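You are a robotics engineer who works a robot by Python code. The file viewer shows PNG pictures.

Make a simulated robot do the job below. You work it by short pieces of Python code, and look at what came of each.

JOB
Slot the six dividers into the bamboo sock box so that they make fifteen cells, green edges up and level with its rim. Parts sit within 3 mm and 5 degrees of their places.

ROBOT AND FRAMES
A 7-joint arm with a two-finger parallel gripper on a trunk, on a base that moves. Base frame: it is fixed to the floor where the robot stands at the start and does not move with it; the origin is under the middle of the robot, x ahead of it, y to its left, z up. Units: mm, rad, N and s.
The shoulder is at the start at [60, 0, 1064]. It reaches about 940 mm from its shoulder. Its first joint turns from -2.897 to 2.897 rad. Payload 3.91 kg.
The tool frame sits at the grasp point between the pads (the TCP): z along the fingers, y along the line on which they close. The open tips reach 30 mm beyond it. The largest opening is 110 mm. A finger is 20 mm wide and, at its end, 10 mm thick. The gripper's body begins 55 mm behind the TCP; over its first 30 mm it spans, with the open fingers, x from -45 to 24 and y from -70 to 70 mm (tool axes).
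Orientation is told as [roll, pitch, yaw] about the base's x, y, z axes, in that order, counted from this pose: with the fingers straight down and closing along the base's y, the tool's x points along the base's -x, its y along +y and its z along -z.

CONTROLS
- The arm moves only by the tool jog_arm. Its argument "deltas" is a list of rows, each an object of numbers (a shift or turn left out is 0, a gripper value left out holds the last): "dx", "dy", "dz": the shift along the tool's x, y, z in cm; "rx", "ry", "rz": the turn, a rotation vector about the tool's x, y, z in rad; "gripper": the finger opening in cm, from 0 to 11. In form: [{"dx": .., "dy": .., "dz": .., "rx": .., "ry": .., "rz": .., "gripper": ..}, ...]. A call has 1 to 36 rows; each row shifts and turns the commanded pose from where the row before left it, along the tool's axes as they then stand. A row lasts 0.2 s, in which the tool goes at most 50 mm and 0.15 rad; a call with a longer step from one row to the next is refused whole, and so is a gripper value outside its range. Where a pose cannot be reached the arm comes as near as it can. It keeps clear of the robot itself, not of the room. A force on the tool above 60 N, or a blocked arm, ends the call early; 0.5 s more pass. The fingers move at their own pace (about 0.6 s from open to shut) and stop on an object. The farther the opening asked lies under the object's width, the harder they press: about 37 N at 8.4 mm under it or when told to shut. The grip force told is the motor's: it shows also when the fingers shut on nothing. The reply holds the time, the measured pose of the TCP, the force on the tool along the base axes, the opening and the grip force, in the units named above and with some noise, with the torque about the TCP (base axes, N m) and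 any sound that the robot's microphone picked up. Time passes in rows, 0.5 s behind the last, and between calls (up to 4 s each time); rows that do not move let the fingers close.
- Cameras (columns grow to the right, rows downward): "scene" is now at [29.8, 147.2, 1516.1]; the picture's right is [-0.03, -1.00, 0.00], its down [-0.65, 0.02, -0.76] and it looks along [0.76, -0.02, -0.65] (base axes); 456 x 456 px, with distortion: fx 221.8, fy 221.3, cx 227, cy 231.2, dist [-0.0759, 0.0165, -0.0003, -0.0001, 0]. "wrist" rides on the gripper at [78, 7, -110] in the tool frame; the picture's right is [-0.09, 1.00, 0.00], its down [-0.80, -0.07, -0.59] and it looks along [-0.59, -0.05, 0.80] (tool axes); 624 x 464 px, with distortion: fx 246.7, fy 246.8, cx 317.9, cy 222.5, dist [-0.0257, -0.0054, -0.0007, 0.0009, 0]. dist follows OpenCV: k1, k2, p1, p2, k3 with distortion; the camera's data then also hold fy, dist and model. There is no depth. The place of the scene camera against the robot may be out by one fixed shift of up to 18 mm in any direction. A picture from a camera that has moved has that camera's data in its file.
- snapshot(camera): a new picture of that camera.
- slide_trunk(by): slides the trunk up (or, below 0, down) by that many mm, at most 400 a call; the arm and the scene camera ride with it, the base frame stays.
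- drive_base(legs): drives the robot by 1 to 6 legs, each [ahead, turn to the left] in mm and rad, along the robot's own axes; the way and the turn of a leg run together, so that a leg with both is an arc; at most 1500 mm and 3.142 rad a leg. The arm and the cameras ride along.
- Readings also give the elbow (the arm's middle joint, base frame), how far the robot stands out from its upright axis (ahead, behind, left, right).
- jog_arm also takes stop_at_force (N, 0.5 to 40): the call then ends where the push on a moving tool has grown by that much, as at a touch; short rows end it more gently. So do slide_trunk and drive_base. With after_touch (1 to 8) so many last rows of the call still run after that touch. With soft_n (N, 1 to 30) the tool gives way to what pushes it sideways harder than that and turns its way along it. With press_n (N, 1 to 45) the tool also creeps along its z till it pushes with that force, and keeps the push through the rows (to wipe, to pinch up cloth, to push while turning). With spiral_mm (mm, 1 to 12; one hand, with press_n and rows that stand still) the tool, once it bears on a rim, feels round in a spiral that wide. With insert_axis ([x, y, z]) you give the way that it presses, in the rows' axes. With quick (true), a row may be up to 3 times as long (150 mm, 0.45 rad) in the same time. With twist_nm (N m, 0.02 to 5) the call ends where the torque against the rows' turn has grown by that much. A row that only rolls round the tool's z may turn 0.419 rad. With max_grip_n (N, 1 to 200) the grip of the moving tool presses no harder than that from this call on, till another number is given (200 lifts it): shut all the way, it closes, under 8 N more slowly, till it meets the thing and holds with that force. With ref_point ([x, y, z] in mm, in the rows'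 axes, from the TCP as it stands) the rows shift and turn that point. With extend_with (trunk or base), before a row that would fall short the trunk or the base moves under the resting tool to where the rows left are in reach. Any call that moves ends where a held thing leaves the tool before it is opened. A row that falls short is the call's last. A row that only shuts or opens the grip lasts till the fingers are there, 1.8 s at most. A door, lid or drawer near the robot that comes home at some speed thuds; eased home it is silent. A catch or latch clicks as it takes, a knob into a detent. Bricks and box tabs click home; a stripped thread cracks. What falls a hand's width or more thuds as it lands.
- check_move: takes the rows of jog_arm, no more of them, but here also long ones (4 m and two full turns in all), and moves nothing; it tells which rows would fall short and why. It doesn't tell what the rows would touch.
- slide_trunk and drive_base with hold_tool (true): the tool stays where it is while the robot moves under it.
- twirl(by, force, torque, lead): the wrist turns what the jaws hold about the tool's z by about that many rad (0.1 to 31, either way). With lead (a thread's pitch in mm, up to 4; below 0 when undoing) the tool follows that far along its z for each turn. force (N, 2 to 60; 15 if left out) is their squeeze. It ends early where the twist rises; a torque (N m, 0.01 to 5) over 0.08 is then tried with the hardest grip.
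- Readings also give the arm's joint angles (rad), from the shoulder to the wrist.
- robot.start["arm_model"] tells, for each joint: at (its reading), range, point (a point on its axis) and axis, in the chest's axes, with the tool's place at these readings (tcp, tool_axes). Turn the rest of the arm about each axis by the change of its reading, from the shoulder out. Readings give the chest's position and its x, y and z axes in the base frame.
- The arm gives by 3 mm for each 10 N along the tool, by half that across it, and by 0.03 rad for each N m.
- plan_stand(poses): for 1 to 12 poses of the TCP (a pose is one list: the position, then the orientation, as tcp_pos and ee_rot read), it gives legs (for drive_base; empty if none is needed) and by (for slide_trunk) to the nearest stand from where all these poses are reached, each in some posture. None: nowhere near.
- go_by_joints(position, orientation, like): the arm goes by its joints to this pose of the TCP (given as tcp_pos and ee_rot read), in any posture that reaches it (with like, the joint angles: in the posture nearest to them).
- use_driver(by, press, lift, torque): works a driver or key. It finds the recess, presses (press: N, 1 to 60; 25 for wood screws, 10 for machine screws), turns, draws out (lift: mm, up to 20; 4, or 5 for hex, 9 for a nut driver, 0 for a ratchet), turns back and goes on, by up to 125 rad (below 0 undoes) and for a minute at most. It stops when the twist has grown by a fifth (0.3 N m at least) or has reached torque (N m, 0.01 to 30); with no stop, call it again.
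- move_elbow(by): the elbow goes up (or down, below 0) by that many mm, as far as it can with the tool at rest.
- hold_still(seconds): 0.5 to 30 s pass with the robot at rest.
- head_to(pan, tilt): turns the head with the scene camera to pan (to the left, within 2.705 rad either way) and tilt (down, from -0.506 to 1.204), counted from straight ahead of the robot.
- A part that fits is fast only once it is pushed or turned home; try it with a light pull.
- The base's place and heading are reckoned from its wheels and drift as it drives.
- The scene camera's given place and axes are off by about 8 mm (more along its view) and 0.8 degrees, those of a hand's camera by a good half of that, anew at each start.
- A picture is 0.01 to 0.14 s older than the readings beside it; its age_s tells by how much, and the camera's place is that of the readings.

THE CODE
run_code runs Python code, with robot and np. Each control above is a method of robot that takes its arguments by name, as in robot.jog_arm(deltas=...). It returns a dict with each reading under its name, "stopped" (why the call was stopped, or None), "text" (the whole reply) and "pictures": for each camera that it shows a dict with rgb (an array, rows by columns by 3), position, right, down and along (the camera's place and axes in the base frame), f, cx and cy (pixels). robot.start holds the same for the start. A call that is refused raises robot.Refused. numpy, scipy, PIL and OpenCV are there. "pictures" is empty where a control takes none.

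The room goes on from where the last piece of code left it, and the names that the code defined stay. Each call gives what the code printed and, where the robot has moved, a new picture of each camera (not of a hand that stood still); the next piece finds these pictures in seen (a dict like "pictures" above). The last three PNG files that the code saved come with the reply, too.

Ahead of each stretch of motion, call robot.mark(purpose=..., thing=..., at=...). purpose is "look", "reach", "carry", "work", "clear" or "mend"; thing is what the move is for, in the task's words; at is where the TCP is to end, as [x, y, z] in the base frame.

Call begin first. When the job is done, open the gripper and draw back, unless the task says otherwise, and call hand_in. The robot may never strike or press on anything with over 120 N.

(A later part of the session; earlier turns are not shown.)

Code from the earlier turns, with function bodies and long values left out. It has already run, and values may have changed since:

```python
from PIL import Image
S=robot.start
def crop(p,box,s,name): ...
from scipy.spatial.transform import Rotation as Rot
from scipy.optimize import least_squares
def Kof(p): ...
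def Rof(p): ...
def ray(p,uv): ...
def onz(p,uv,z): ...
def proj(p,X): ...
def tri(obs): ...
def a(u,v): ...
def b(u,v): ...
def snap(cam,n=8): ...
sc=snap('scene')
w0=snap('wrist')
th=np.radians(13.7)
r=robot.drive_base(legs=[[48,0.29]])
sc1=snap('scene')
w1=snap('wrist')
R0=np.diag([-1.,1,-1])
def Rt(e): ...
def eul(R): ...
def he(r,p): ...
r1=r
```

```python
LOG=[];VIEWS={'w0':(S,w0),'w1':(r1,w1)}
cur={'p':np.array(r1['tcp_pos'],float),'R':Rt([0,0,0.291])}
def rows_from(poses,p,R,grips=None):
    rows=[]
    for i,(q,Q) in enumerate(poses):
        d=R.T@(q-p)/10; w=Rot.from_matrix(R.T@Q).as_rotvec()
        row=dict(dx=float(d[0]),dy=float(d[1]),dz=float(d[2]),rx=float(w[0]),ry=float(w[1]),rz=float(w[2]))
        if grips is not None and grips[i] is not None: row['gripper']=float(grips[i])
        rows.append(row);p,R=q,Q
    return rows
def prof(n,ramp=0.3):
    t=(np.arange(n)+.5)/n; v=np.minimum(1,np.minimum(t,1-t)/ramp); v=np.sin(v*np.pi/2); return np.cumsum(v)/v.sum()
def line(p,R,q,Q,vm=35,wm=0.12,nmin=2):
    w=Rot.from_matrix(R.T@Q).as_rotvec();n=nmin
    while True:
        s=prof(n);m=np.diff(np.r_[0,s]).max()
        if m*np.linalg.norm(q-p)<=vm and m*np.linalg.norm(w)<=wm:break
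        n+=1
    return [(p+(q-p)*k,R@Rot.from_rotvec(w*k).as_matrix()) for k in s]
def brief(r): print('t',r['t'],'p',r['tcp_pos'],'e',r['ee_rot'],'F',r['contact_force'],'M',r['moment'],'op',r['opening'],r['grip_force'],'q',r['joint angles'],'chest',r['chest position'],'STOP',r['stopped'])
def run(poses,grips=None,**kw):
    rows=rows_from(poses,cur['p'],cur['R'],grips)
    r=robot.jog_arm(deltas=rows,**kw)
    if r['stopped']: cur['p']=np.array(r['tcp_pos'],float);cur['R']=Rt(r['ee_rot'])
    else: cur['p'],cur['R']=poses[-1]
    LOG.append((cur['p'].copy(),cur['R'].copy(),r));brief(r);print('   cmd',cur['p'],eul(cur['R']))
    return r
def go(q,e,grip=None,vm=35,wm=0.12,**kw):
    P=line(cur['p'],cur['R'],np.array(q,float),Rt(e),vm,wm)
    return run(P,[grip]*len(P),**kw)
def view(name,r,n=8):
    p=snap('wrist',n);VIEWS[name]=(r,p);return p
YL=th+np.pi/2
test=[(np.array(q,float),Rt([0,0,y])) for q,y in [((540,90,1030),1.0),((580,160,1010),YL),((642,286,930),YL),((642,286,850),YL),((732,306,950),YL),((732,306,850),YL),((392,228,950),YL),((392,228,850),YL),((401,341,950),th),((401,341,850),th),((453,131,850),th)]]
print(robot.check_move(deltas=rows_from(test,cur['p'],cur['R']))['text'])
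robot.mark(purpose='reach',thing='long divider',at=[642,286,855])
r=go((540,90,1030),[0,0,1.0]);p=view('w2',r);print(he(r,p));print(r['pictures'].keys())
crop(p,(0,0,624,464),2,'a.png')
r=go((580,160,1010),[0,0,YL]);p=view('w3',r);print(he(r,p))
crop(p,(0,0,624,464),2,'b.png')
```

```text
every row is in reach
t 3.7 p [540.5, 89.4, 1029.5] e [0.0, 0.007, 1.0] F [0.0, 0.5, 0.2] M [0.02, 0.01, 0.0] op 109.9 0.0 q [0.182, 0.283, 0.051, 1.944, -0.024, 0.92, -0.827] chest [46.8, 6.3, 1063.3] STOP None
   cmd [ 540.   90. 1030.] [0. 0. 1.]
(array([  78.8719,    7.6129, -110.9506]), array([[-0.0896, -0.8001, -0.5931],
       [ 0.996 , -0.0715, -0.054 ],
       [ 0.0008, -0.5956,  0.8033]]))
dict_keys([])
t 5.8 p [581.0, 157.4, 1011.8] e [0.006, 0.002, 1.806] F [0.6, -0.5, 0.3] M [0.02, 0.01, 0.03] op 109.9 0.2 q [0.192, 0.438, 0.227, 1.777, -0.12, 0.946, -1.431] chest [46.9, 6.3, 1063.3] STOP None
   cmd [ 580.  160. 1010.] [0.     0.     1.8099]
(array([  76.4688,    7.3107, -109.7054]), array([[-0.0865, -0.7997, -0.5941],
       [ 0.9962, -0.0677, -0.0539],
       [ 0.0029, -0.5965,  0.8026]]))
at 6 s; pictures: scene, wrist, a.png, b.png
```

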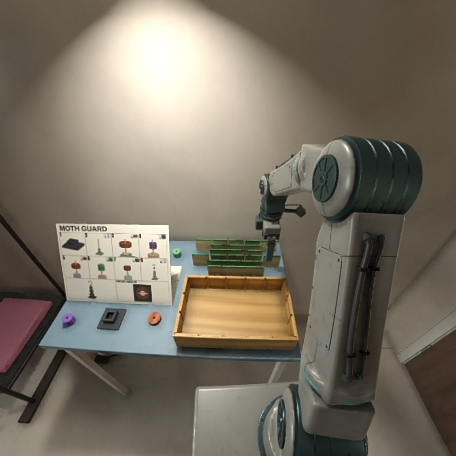

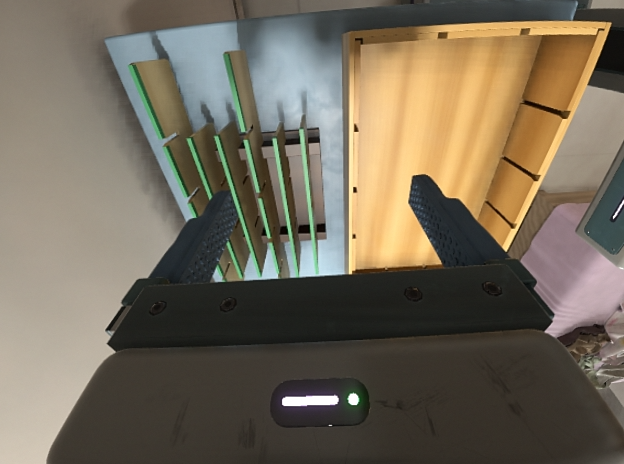

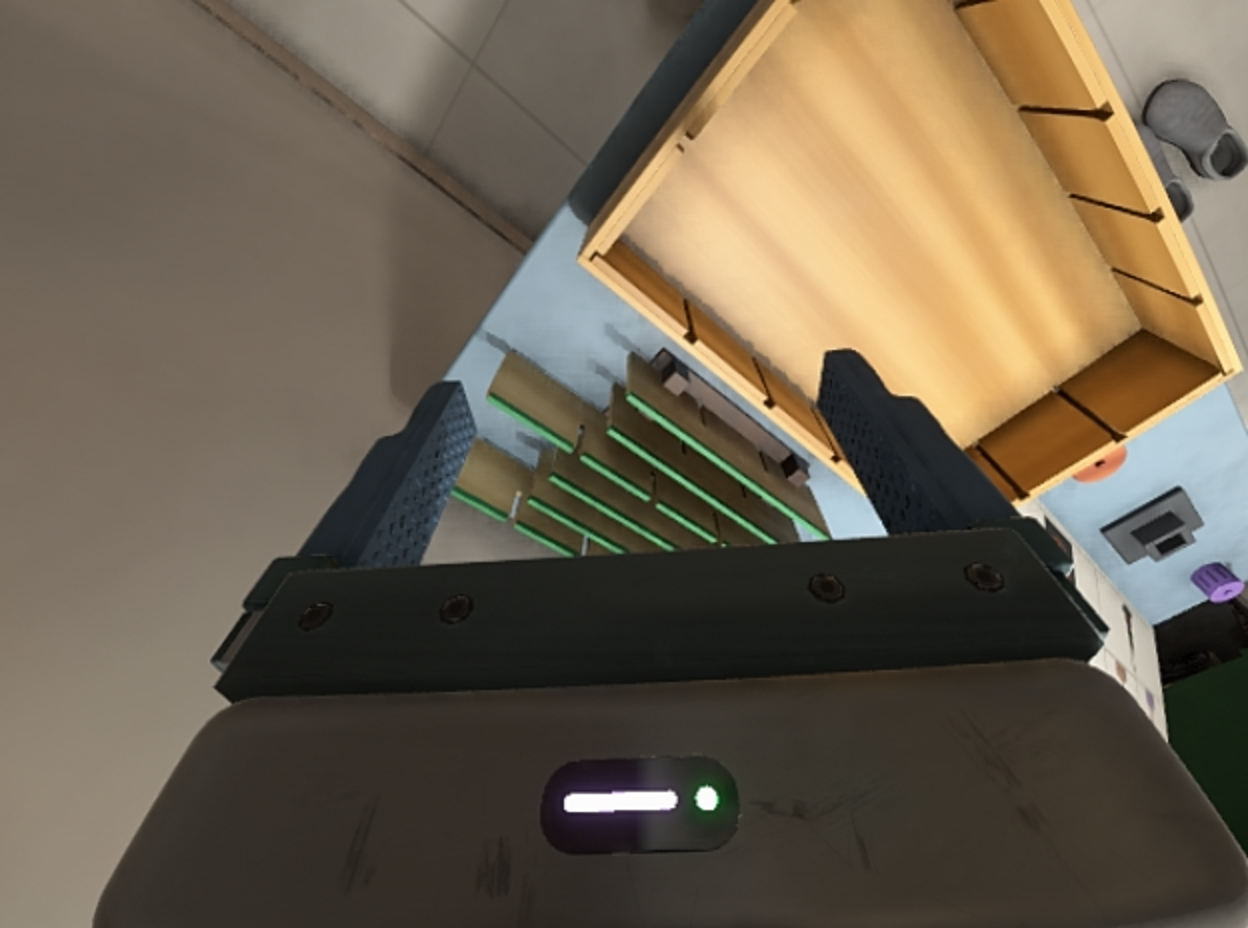

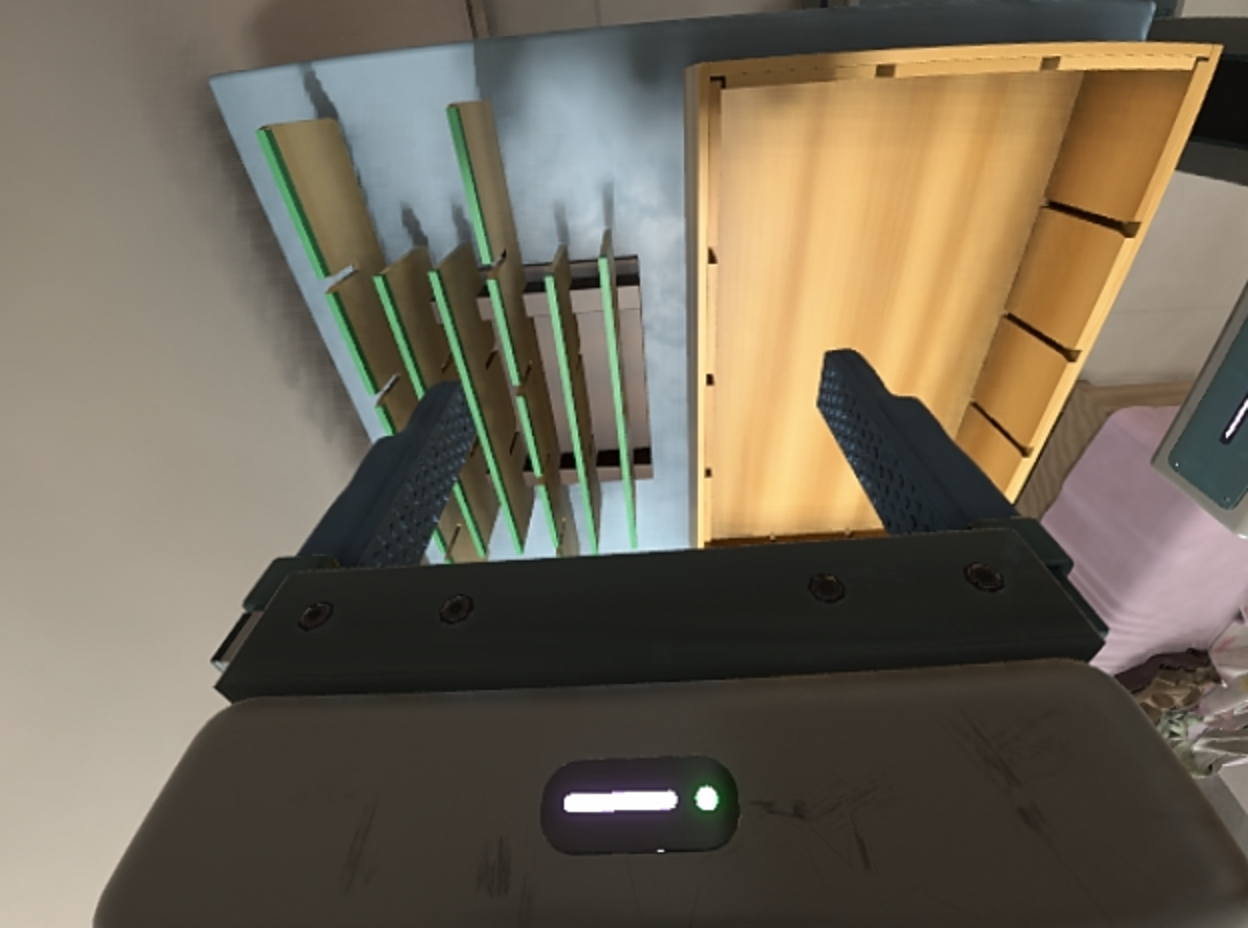

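```python
AM=S['arm_model']
def fk(r):
    q=np.array(r['joint angles'])-np.array(AM['at']);T=np.eye(4)
    for i in range(7):
        ax=np.array(AM['axis'][i]);ax/=np.linalg.norm(ax);pt=np.array(AM['point'][i])
        R=Rot.from_rotvec(ax*q[i]).as_matrix();M=np.eye(4);M[:3,:3]=R;M[:3,3]=pt-R@pt;T=T@M
    C=np.array(r['chest axes']).T
    return C@(T[:3,:3]@np.array(AM['tcp'])+T[:3,3])+np.array(r['chest position']),C@T[:3,:3]@np.array(AM['tool_axes']).T
for n,(r,p) in VIEWS.items():
    q,Q=fk(r);print(n,q,eul(Q),r['tcp_pos'],r['ee_rot'],'|',Q.T@(p['position']-q),Rot.from_matrix(Q.T@Rof(p)).as_rotvec())
from PIL import ImageDraw
def tiles(p,centers,name,h=14,s=12,cols=4,pts=None,segs=None):
    im=Image.fromarray(np.clip(np.asarray(p['rgb']),0,255).astype(np.uint8));W=2*h*s
    rows=(len(centers)+cols-1)//cols;out=Image.new('RGB',(cols*W,rows*W))
    for i,c in enumerate(centers):
        x0,y0=int(round(c[0]))-h,int(round(c[1]))-h
        t=im.crop((x0,y0,x0+2*h,y0+2*h)).resize((W,W),Image.BICUBIC);d=ImageDraw.Draw(t)
        d.text((3,3),f'{i}: {x0},{y0}',fill=(0,255,255));d.rectangle((0,0,W-1,W-1),outline=(255,255,255))
        f=lambda q:((q[0]-x0+.5)*s,(q[1]-y0+.5)*s)
        if pts is not None:
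            for q in pts:
                x,y=f(q);d.ellipse((x-2,y-2,x+2,y+2),fill=(255,0,0))
        if segs is not None:
            for sg in segs: d.line([f(q) for q in sg],fill=(255,0,0),width=1)
        out.paste(t,((i%cols)*W,(i//cols)*W))
    out.save(name)
w2=VIEWS['w2'][1];w3=VIEWS['w3'][1]
tiles(w3,[(356,38),(442,35),(525,32),(603,28),(563,113),(535,176),(355,128),(355,190),(232,58),(136,68),(170,140),(303,125)],'a.png')
tiles(w2,[(296,130),(343,70),(345,166),(384,198),(552,56),(578,107),(612,185),(558,216),(250,190),(290,222),(318,192),(570,166)],'b.png')
crop(w3,(110,40,350,290),5,'c.png')
```

```text
w0 [ 452.2805 -151.2882 1053.2792] [ 0.0005 -0.0005 -0.0007] [453.3, -151.8, 1053.7] [0.001, 0.0, -0.001] | [  77.6308    6.1831 -110.1561] [-0.4796 -0.5267  1.5951]
w1 [ 524.3138   -8.8029 1053.3038] [ 0.0003 -0.0003  0.2904] [523.7, -8.9, 1053.2] [0.001, 0.0, 0.291] | [  79.3218    6.9538 -111.5131] [-0.4798 -0.528   1.5962]
w2 [ 540.9672   89.6644 1029.2397] [0.0004 0.0068 0.9998] [540.5, 89.4, 1029.5] [0.0, 0.007, 1.0] | [  79.3289    7.8896 -111.2181] [-0.4814 -0.5285  1.5977]
w3 [ 581.1219  158.0408 1010.6586] [0.006  0.0021 1.8073] [581.0, 157.4, 1011.8] [0.006, 0.002, 1.806] | [  77.0686    7.6783 -110.8347] [-0.4815 -0.5303  1.5953]
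at 6 s; pictures: a.png, b.png, c.png
```

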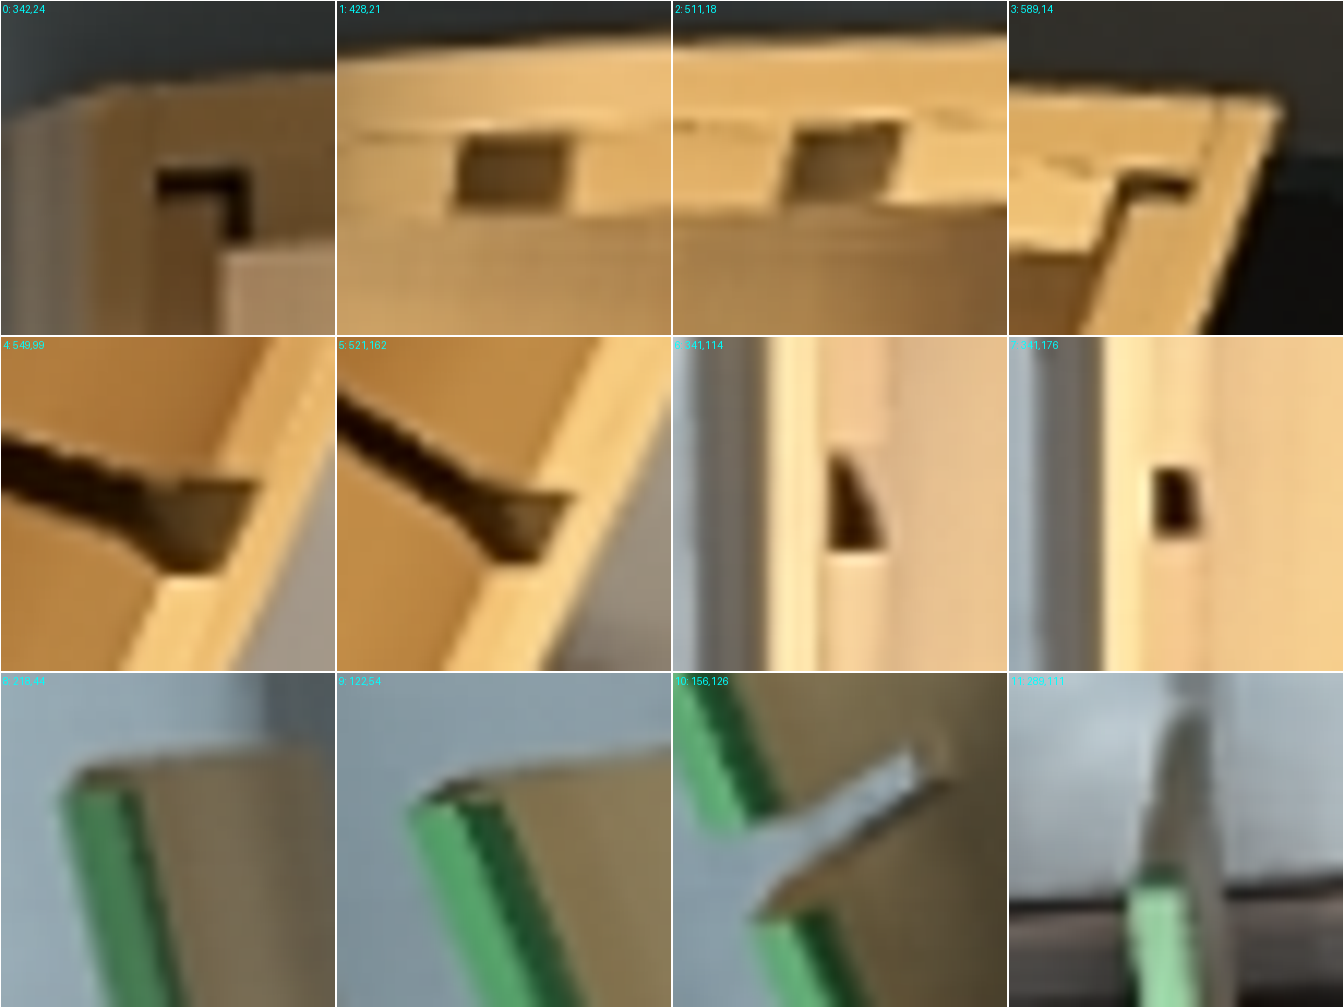

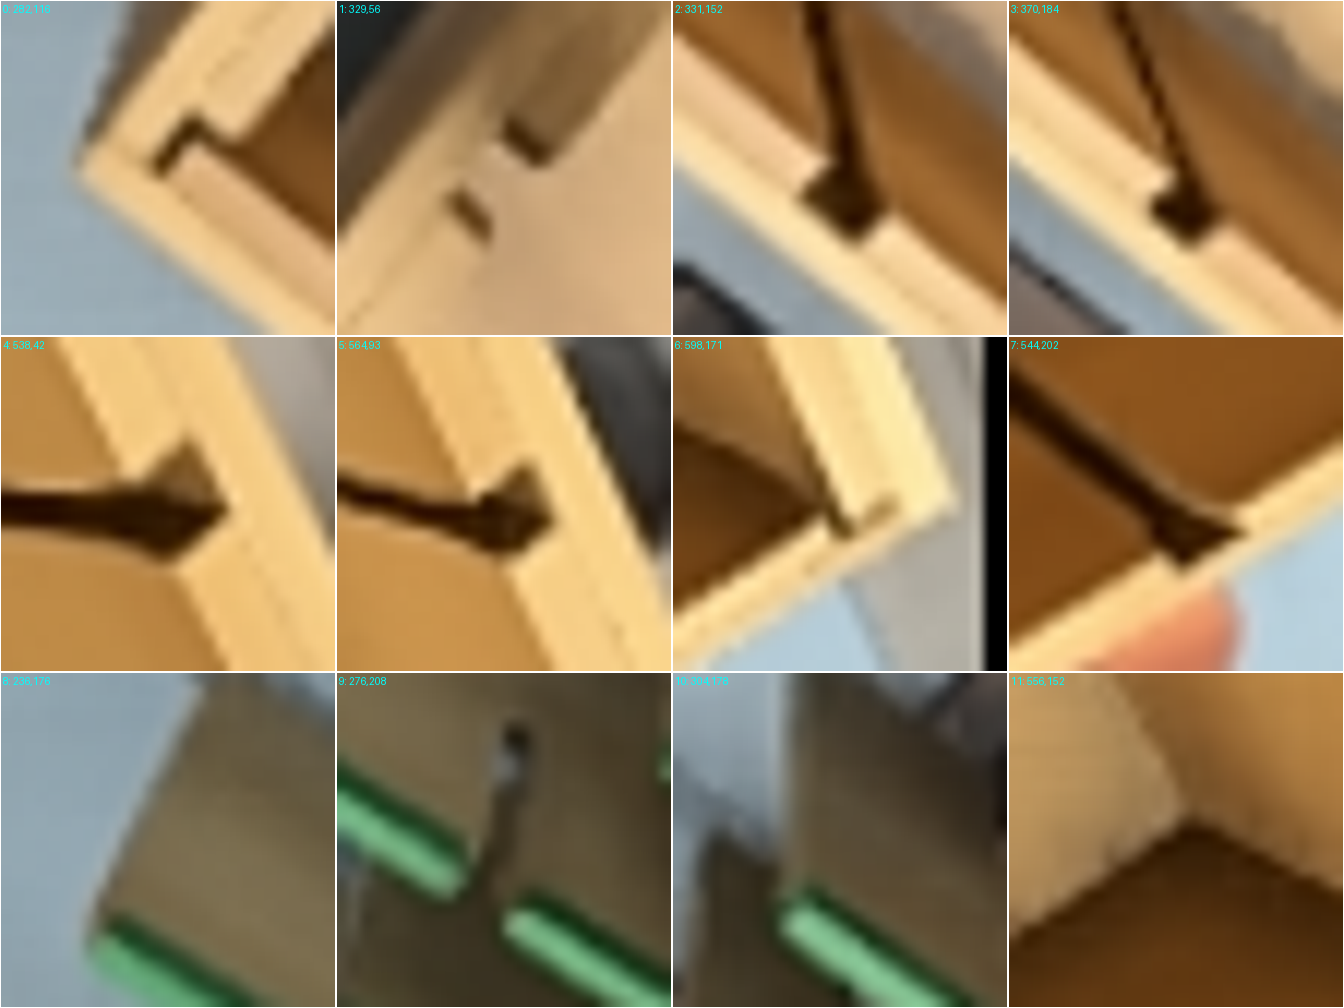

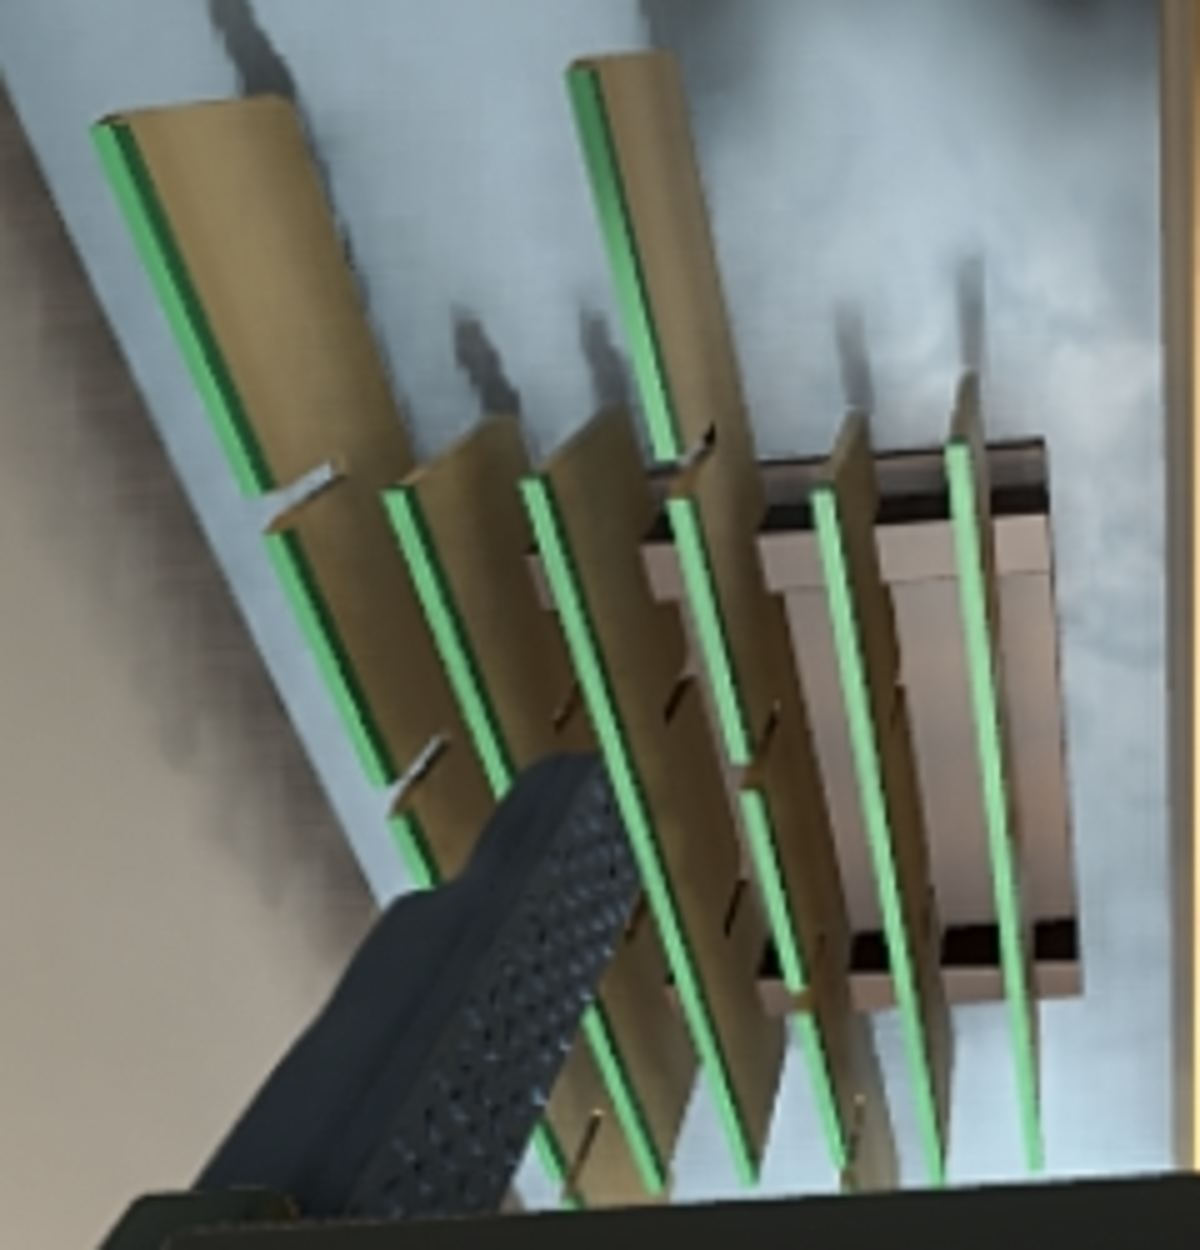

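```python
HEs=[]
for n,(r,p) in VIEWS.items():
    q,Q=fk(r);HEs.append(np.r_[Q.T@(p['position']-q),Rot.from_matrix(Q.T@Rof(p)).as_rotvec()])
HE0=np.mean(HEs,0);HEp=HE0[:3];HER=Rot.from_rotvec(HE0[3:]).as_matrix();print(HE0)
def pose(r,p=None):
    q,Q=fk(r);Q=Rot.from_matrix(Q).as_matrix()
    qs=[q,np.array(r['tcp_pos'])];Rs=[Q,Rt(r['ee_rot'])];wp=[6,1];wr=[6,2]
    if p is not None:
        Rc=Rof(p)@HER.T;qs.append(p['position']-Q@HEp);Rs.append(Rc);wp.append(.7);wr.append(.7)
    return np.average(qs,0,wp),Rot.from_matrix(np.array(Rs)).mean(wr).as_matrix()
def T(x0,y0,X,Y): return np.array([x0+(X%336)/12-.5,y0+(Y%336)/12-.5])
P=dict(bx=427,by=236,bz=852,bt=th,A=116.5,B=188,t1=5,t2=5,pu=71,pv=71,gm=9,g=5,D=70,H=75,
       hx=0,hy=0,hz=0,ha=0,hb=0,hc=0,f=0,cx=0,cy=0,k1=0)
PRI=dict(hx=4,hy=4,hz=4,ha=.01,hb=.01,hc=.01,f=.5,cx=.5,cy=.5,k1=.001)
def addview(n,sp=.4,sr=.0007):
    for k in 'xyz':P[n+k]=0.;PRI[n+k]=sp
    for k in 'abc':P[n+k]=0.;PRI[n+k]=sr
    POSE[n]=pose(*VIEWS[n])
POSE={}
for n in VIEWS:addview(n)
PRI['w0x']=PRI['w0y']=3;PRI['w0c']=.01
def toolpose(P,n):
    q,Q=POSE[n];return q+np.array([P[n+k] for k in 'xyz']),Rot.from_rotvec([P[n+k] for k in 'abc']).as_matrix()@Q
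def camat(P,q,Q):
    R=Q@Rot.from_rotvec([P['ha'],P['hb'],P['hc']]).as_matrix()@HER
    d=np.array(w0['dist']);d[0]+=P['k1']
    return dict(position=q+Q@(HEp+np.array([P['hx'],P['hy'],P['hz']])),right=R[:,0],down=R[:,1],along=R[:,2],f=246.7+P['f'],fy=246.8+P['f'],cx=317.9+P['cx'],cy=222.5+P['cy'],dist=d)
def cam(P,n): return camat(P,*toolpose(P,n))
def Rz(t): return np.array([[np.cos(t),-np.sin(t),0],[np.sin(t),np.cos(t),0],[0,0,1]])
def b2w(P,X): return np.asarray(X,float)@Rz(P['bt']).T+np.array([P['bx'],P['by'],P['bz']])
def w2b(P,X): return (np.asarray(X,float)-np.array([P['bx'],P['by'],P['bz']]))@Rz(P['bt'])
def oc(su,sv): return lambda P:[su*P['A'],sv*P['B'],0]
def ic(su,sv): return lambda P:[su*(P['A']-P['t1']),sv*(P['B']-P['t1']),0]
def gs(k,sv,side,fr): return lambda P:[k*P['pu']+side*P['gm']/2,sv*(P['B']-P['t1']-fr*P['t2']),0]
def gl(su,k,side,fr): return lambda P:[su*(P['A']-P['t1']-fr*P['t2']),k*P['pv']+side*P['gm']/2,0]
def fc(su,sv): return lambda P:[su*(P['A']-P['t1']-P['t2']),sv*(P['B']-P['t1']-P['t2']),-P['D']]
h2=lambda x,y:np.array([x/2-.5,y/2-.5])
b6=lambda x,y:np.array([424+x/6-.5,130+y/6-.5])
OBS=[('w3',oc(1,-1),T(342,24,92,92)),('w3',ic(1,-1),T(342,24,156,170)),
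('w3',gs(.5,-1,1,0),T(428,21,460,135)),('w3',gs(.5,-1,-1,0),T(428,21,578,131)),('w3',gs(.5,-1,1,1),T(428,21,450,213)),('w3',gs(.5,-1,-1,1),T(428,21,568,208)),
('w3',gs(-.5,-1,1,0),T(511,18,793,126)),('w3',gs(-.5,-1,-1,0),T(511,18,908,121)),('w3',gs(-.5,-1,1,1),T(511,18,778,206)),('w3',gs(-.5,-1,-1,1),T(511,18,888,203)),
('w3',oc(-1,-1),T(589,14,1283,101)),('w3',ic(-1,-1),T(589,14,1198,178)),
('w3',gl(-1,-1.5,-1,0),T(549,99,262,481)),('w3',gl(-1,-1.5,1,0),T(549,99,218,573)),('w3',gl(-1,-1.5,-1,1),T(549,99,208,479)),('w3',gl(-1,-1.5,1,1),T(549,99,162,574)),
('w3',gl(-1,-.5,-1,0),T(521,162,578,493)),('w3',gl(-1,-.5,1,0),T(521,162,540,563)),('w3',gl(-1,-.5,-1,1),T(521,162,532,491)),('w3',gl(-1,-.5,1,1),T(521,162,490,563)),
('w3',gl(1,-1.5,-1,0),T(341,114,829,450)),('w3',gl(1,-1.5,1,0),T(341,114,829,551)),('w3',gl(1,-1.5,1,1),T(341,114,886,550)),
('w3',gl(1,-.5,-1,0),T(341,176,1153,468)),('w3',gl(1,-.5,1,0),T(341,176,1153,538)),('w3',gl(1,-.5,1,1),T(341,176,1203,537)),
('w2',oc(1,-1),T(282,116,73,168)),('w2',ic(1,-1),T(282,116,152,168)),
('w2',gs(.5,-1,1,0),T(329,56,447,200)),('w2',gs(.5,-1,-1,0),T(329,56,498,135)),('w2',gs(.5,-1,1,1),T(329,56,490,245)),('w2',gs(.5,-1,-1,1),T(329,56,540,168)),
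('w2',gl(1,-1.5,-1,0),T(331,152,800,200)),('w2',gl(1,-1.5,1,0),T(331,152,857,243)),('w2',gl(1,-1.5,-1,1),T(331,152,833,160)),('w2',gl(1,-1.5,1,1),T(331,152,890,210)),
('w2',gl(1,-.5,-1,0),T(370,184,1147,210)),('w2',gl(1,-.5,1,0),T(370,184,1192,247)),('w2',gl(1,-.5,-1,1),T(370,184,1178,178)),('w2',gl(1,-.5,1,1),T(370,184,1222,218)),
('w2',gl(-1,-.5,-1,0),T(538,42,190,437)),('w2',gl(-1,-.5,1,0),T(538,42,230,510)),('w2',gl(-1,-.5,-1,1),T(538,42,135,485)),('w2',gl(-1,-.5,1,1),T(538,42,170,566)),
('w2',gl(-1,.5,-1,0),T(564,93,527,461)),('w2',gl(-1,.5,1,0),T(564,93,555,523)),('w2',gl(-1,.5,-1,1),T(564,93,478,497)),('w2',gl(-1,.5,1,1),T(564,93,505,557)),
('w2',oc(-1,1),T(598,171,960,503)),('w2',gs(-.5,1,1,0),T(544,202,1182,570)),('w2',gs(-.5,1,-1,0),T(544,202,1245,533)),('w2',fc(-1,1),T(556,152,1190,820)),
('w1',oc(1,-1),h2(739,339)),('w1',gl(1,-1.5,0,0),h2(862,332)),('w1',gl(1,-.5,0,0),h2(970,332)),('w1',gl(1,.5,0,0),h2(1075,332)),('w1',gl(1,1.5,0,0),h2(1175,333)),
('w0',oc(1,-1),b6(342,388)),('w0',gl(1,-1.5,0,0),b6(708,276)),('w0',gl(1,-.5,0,0),b6(1038,192))]
P0={k:0 for k in PRI}
def solve(keys,resf,loss='soft_l1'):
    def F(x):
        Q=dict(P);Q.update(zip(keys,x))
        return np.r_[resf(Q),[(Q[k]-P0.get(k,0))/PRI[k] for k in keys if k in PRI]]
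    s=least_squares(F,[P[k] for k in keys],x_scale='jac',loss=loss,f_scale=2)
    P.update(zip(keys,map(float,s.x)));sd=np.sqrt(np.diag(np.linalg.pinv(s.jac.T@s.jac,rcond=1e-15)))
    return dict(zip(keys,sd))
def ptres(Q):
    cs={n:cam(Q,n) for n in set(o[0] for o in OBS)}
    return np.concatenate([(proj(cs[n],b2w(Q,f(Q)))[0]-uv)/.4 for n,f,uv in OBS])
sd=solve([k for k in P if k not in('g','H')],ptres)
def show(sd,ks=None): print(', '.join(f'{k}={P[k]:.4g}±{sd[k]:.1g}' for k in (ks or sd)))
show(sd);print(np.sqrt(np.mean(ptres(P)**2))*.4)
```

```text
[  78.3375    7.1762 -110.9305   -0.4806   -0.5284    1.5961]
bx=414.8±1, by=226.8±1, bz=861.6±5, bt=0.2187±0.007, A=115.7±1, B=188.2±2, t1=4.913±0.2, t2=4.764±0.1, pu=71.91±0.7, pv=72.06±0.7, gm=7.881±0.2, D=70.39±1, hx=0.9627±1, hy=-1.851±1, hz=-0.00951±4, ha=-0.001422±0.002, hb=-0.003137±0.003, hc=-0.002194±0.007, f=-0.06445±0.5, cx=-0.1696±0.5, cy=-0.1202±0.5, k1=0.0001868±0.0006, w0x=-0.4658±2, w0y=-0.7181±2, w0z=-0.02458±0.4, w0a=1.969e-06±0.0007, w0b=2.001e-05±0.0007, w0c=-0.006237±0.005, w1x=-0.05747±0.4, w1y=0.03595±0.4, w1z=-0.09171±0.4, w1a=-0.0002547±0.0007, w1b=-1.393e-05±0.0007, w1c=0.0003896±0.0007, w2x=0.1056±0.4, w2y=-0.01367±0.3, w2z=0.2955±0.3, w2a=0.0001268±0.0007, w2b=-4.414e-05±0.0007, w2c=0.001086±0.0009, w3x=-0.0392±0.4, w3y=-0.009584±0.4, w3z=-0.1649±0.3, w3a=-9.206e-05±0.0007, w3b=0.0002144±0.0007, w3c=-0.002256±0.001
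0.30863483670178504
at 6 s; pictures: none, as the robot has not moved
```

```python
ct=camat(P,np.zeros(3),np.eye(3))
fp=np.array([[x,y,z] for x in(10,-10) for y in(55,-55) for z in(30,0,-30)]+[[10,65,30],[10,-65,30]])
pp=proj(ct,fp)
tiles(w1,[(228,203),(418,188),(200,268),(465,250),(158,307),(228,304),(413,294),(492,288)],'a.png',h=21,s=8,pts=pp)
tiles(w3,[(228,203),(418,188),(200,268),(465,250),(158,307),(228,304),(413,294),(492,288)],'b.png',h=21,s=8,pts=pp)
def gam(p,g=.55):
    q=dict(p);q['rgb']=255*(np.asarray(p['rgb'])/255.)**g;return q
crop(gam(w0),(90,160,570,360),3,'c.png')
```

```text
at 6 s; pictures: a.png, b.png, c.png
```

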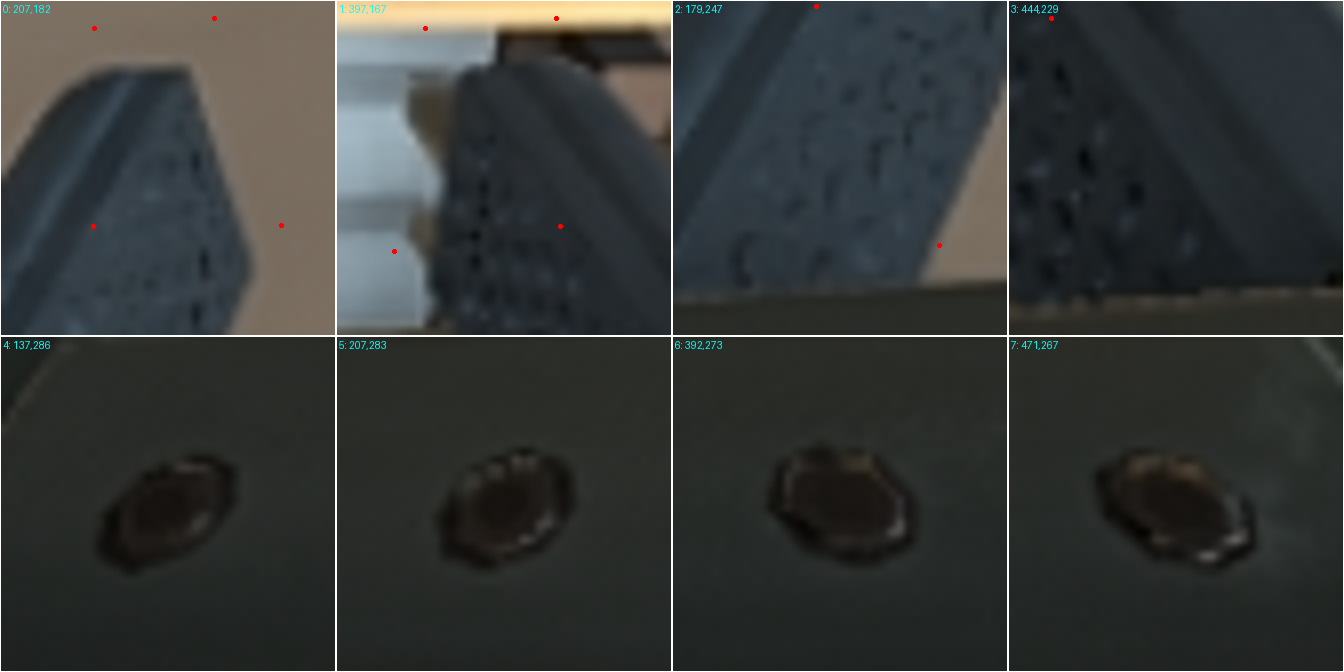

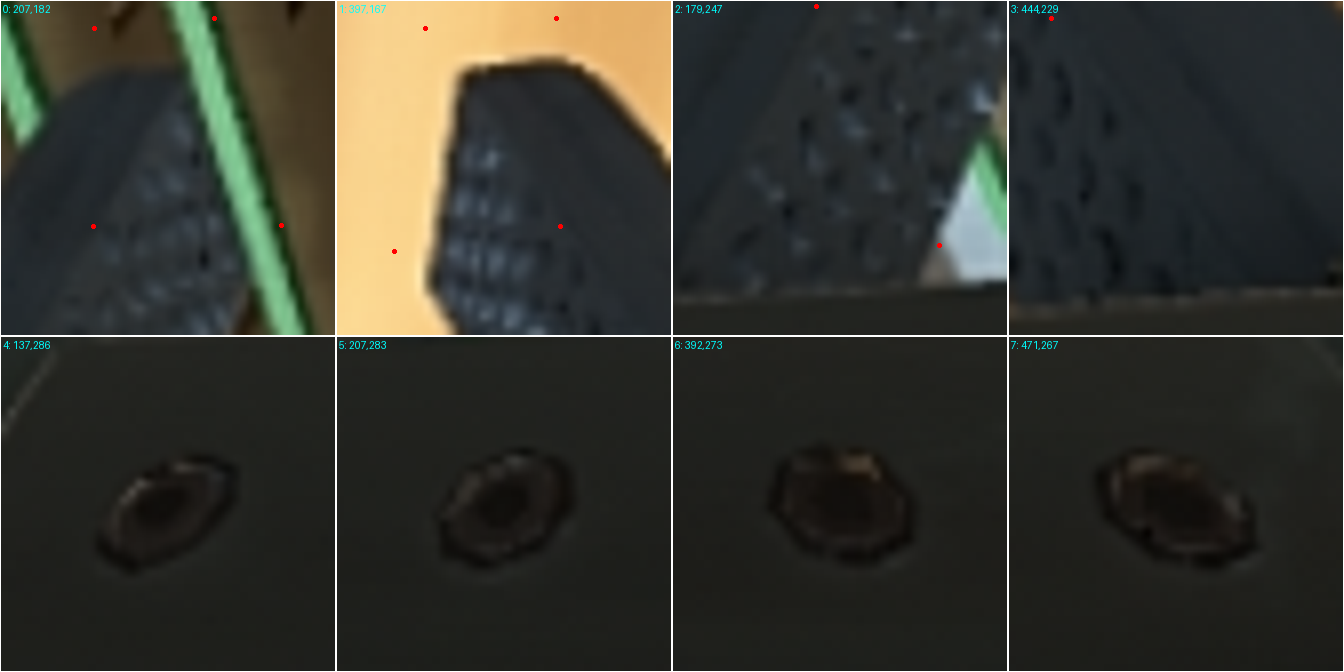

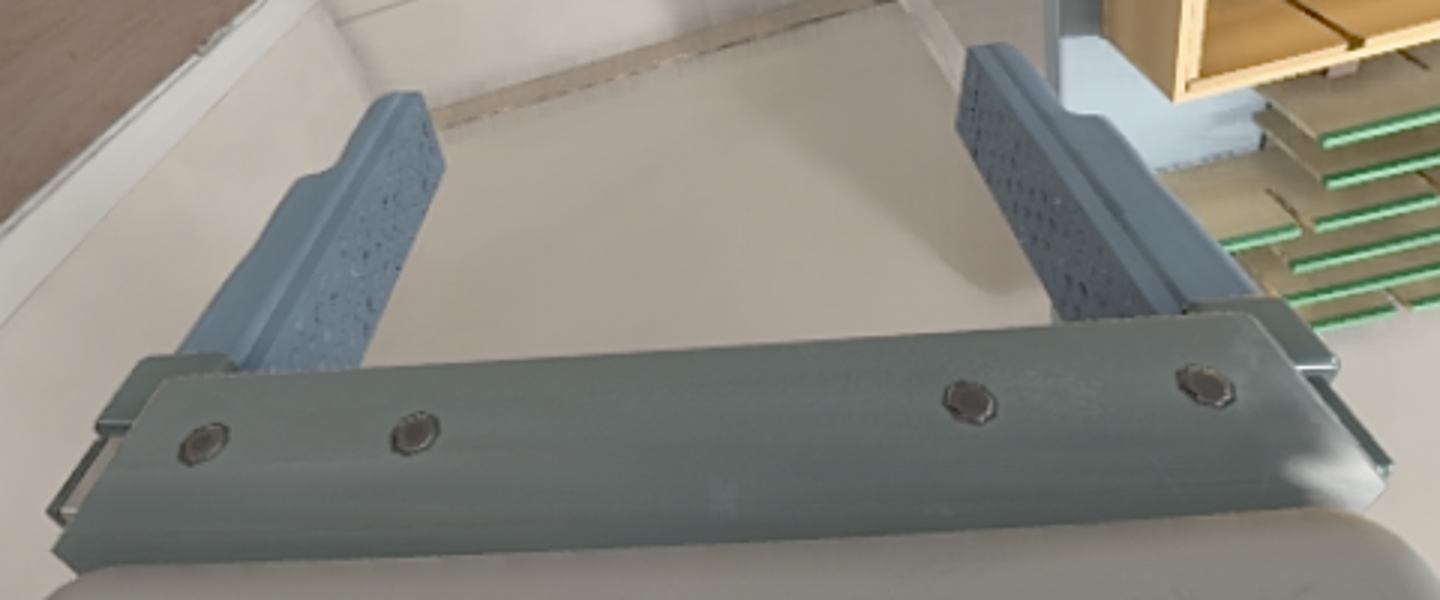

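```python
from scipy.ndimage import map_coordinates, gaussian_filter1d
P.update(tz=27,tw=10,sx=24,sz=-62,s1=28,s2=50,eb=0.);P0.update(tz=30,tw=10,sx=24);PRI.update(tz=4,tw=.5,sx=3,eb=.3)
GO=[(lambda P:[P['tw'],-55,P['tz']],(230.25,189.75)),(lambda P:[-P['tw'],-55,P['tz']],(238.5,215.0)),(lambda P:[P['tw'],55,P['tz']],(411.9,175.0)),(lambda P:[-P['tw'],55,P['tz']],(407.5,202.4)),
(lambda P:[P['sx'],-P['s2'],P['sz']],(157.4,307.6)),(lambda P:[P['sx'],-P['s1'],P['sz']],(227.75,304.1)),(lambda P:[P['sx'],P['s1'],P['sz']],(412.75,293.6)),(lambda P:[P['sx'],P['s2'],P['sz']],(491.4,288.0))]
def gres(Q):
    c=camat(Q,np.zeros(3),np.eye(3));return ((proj(c,np.array([f(Q) for f,_ in GO]))-np.array([u for _,u in GO]))/.25).ravel()
sd=solve([k for k in P if k not in('g','H','eb')],lambda Q:np.r_[ptres(Q),gres(Q)]);show(sd);print(gres(P)*.25)
c5=lambda x,y:np.array([110+x/5-.5,40+y/5-.5])
C={n:cam(P,n) for n in VIEWS}
for nm,o in dict(d1=[('w3',c5(958,444)),('w2',T(304,178,790,912)),('w0',b6(645,468))],d1b=[('w3',c5(1037,1170)),('w1',h2(1128,399))],d2=[('w3',c5(822,490)),('w2',h2(610,431)),('w0',b6(650,550))],
  d3=[('w3',c5(578,70)),('w2',T(236,176,95,940)),('w1',h2(730,466))],d3s=[('w3',c5(680,498)),('w2',T(276,208,510,918)),('w0',b6(626,636))],d4=[('w3',c5(530,480)),('w2',h2(551,479)),('w0',b6(583,719))],
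  d5=[('w3',c5(393,489)),('w2',h2(530,502))],d6=[('w3',c5(100,126)),('w1',h2(720,543))]).items():
    X,e=tri([(C[n],u) for n,u in o]);print(nm,w2b(P,X),np.round(e,1).tolist())
```

```text
bx=415.4±0.7, by=227±0.8, bz=859.2±3, bt=0.2147±0.002, A=115.4±0.5, B=187.6±0.8, t1=4.924±0.2, t2=4.752±0.1, pu=71.88±0.4, pv=71.89±0.3, gm=7.852±0.1, D=69.58±0.9, hx=0.1441±0.4, hy=-2.457±0.3, hz=3.615±3, ha=-0.005414±0.001, hb=0.0001494±0.002, hc=0.0004975±0.001, f=0.2111±0.5, cx=-0.2877±0.4, cy=-0.3513±0.5, k1=0.000778±0.0006, w0x=-0.8667±2, w0y=-0.296±1, w0z=-0.06905±0.4, w0a=-6.304e-05±0.0007, w0b=2.966e-05±0.0007, w0c=-0.005018±0.005, w1x=-0.2016±0.4, w1y=0.08999±0.4, w1z=-0.1457±0.4, w1a=-0.0002963±0.0007, w1b=6.281e-05±0.0007, w1c=0.0005103±0.0007, w2x=0.2046±0.3, w2y=0.02524±0.3, w2z=0.3607±0.3, w2a=7.627e-05±0.0007, w2b=-0.0003167±0.0007, w2c=0.00107±0.0009, w3x=0.01253±0.4, w3y=-0.1104±0.3, w3z=-0.1179±0.3, w3a=-0.0001028±0.0007, w3b=4.937e-05±0.0007, w3c=-0.002455±0.001, tz=26.31±3, tw=9.544±0.09, sx=21.54±2, sz=-65.61±4, s1=25.55±0.9, s2=46.54±2
[-0.0768  0.0221  0.2251  0.1459 -0.1653 -0.0285  0.182  -0.1034 -0.0256 -0.2502 -0.0124  0.0014 -0.0125 -0.0165  0.0021  0.2501]
d1 [ 164.1941 -110.893    -1.0125] [[-0.2, -0.6], [-0.0, 0.3], [0.3, -0.3]]
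d1b [163.351  105.1453   0.5758] [[-0.1, -0.5], [0.7, 0.2]]
d2 [ 193.9836 -103.0091   -2.2224] [[-0.3, -0.2], [-0.5, -0.1], [0.7, -0.4]]
d3 [ 226.0997 -180.5699   -6.3156] [[-1.0, -1.3], [0.1, -0.2], [0.7, -0.2]]
d3s [ 224.2222 -104.3202   -1.8208] [[-0.6, -0.7], [0.2, -0.0], [0.4, -0.2]]
d4 [ 255.208  -109.8007   -2.501 ] [[-0.7, -0.2], [-0.1, -0.4], [0.6, -0.1]]
d5 [ 281.7978 -110.6726    1.6214] [[0.3, 0.5], [-0.3, -0.1]]
d6 [ 319.5169 -180.082    -9.7837] [[-1.0, -0.9], [0.4, -0.3]]
at 6 s; pictures: none, as the robot has not moved
```

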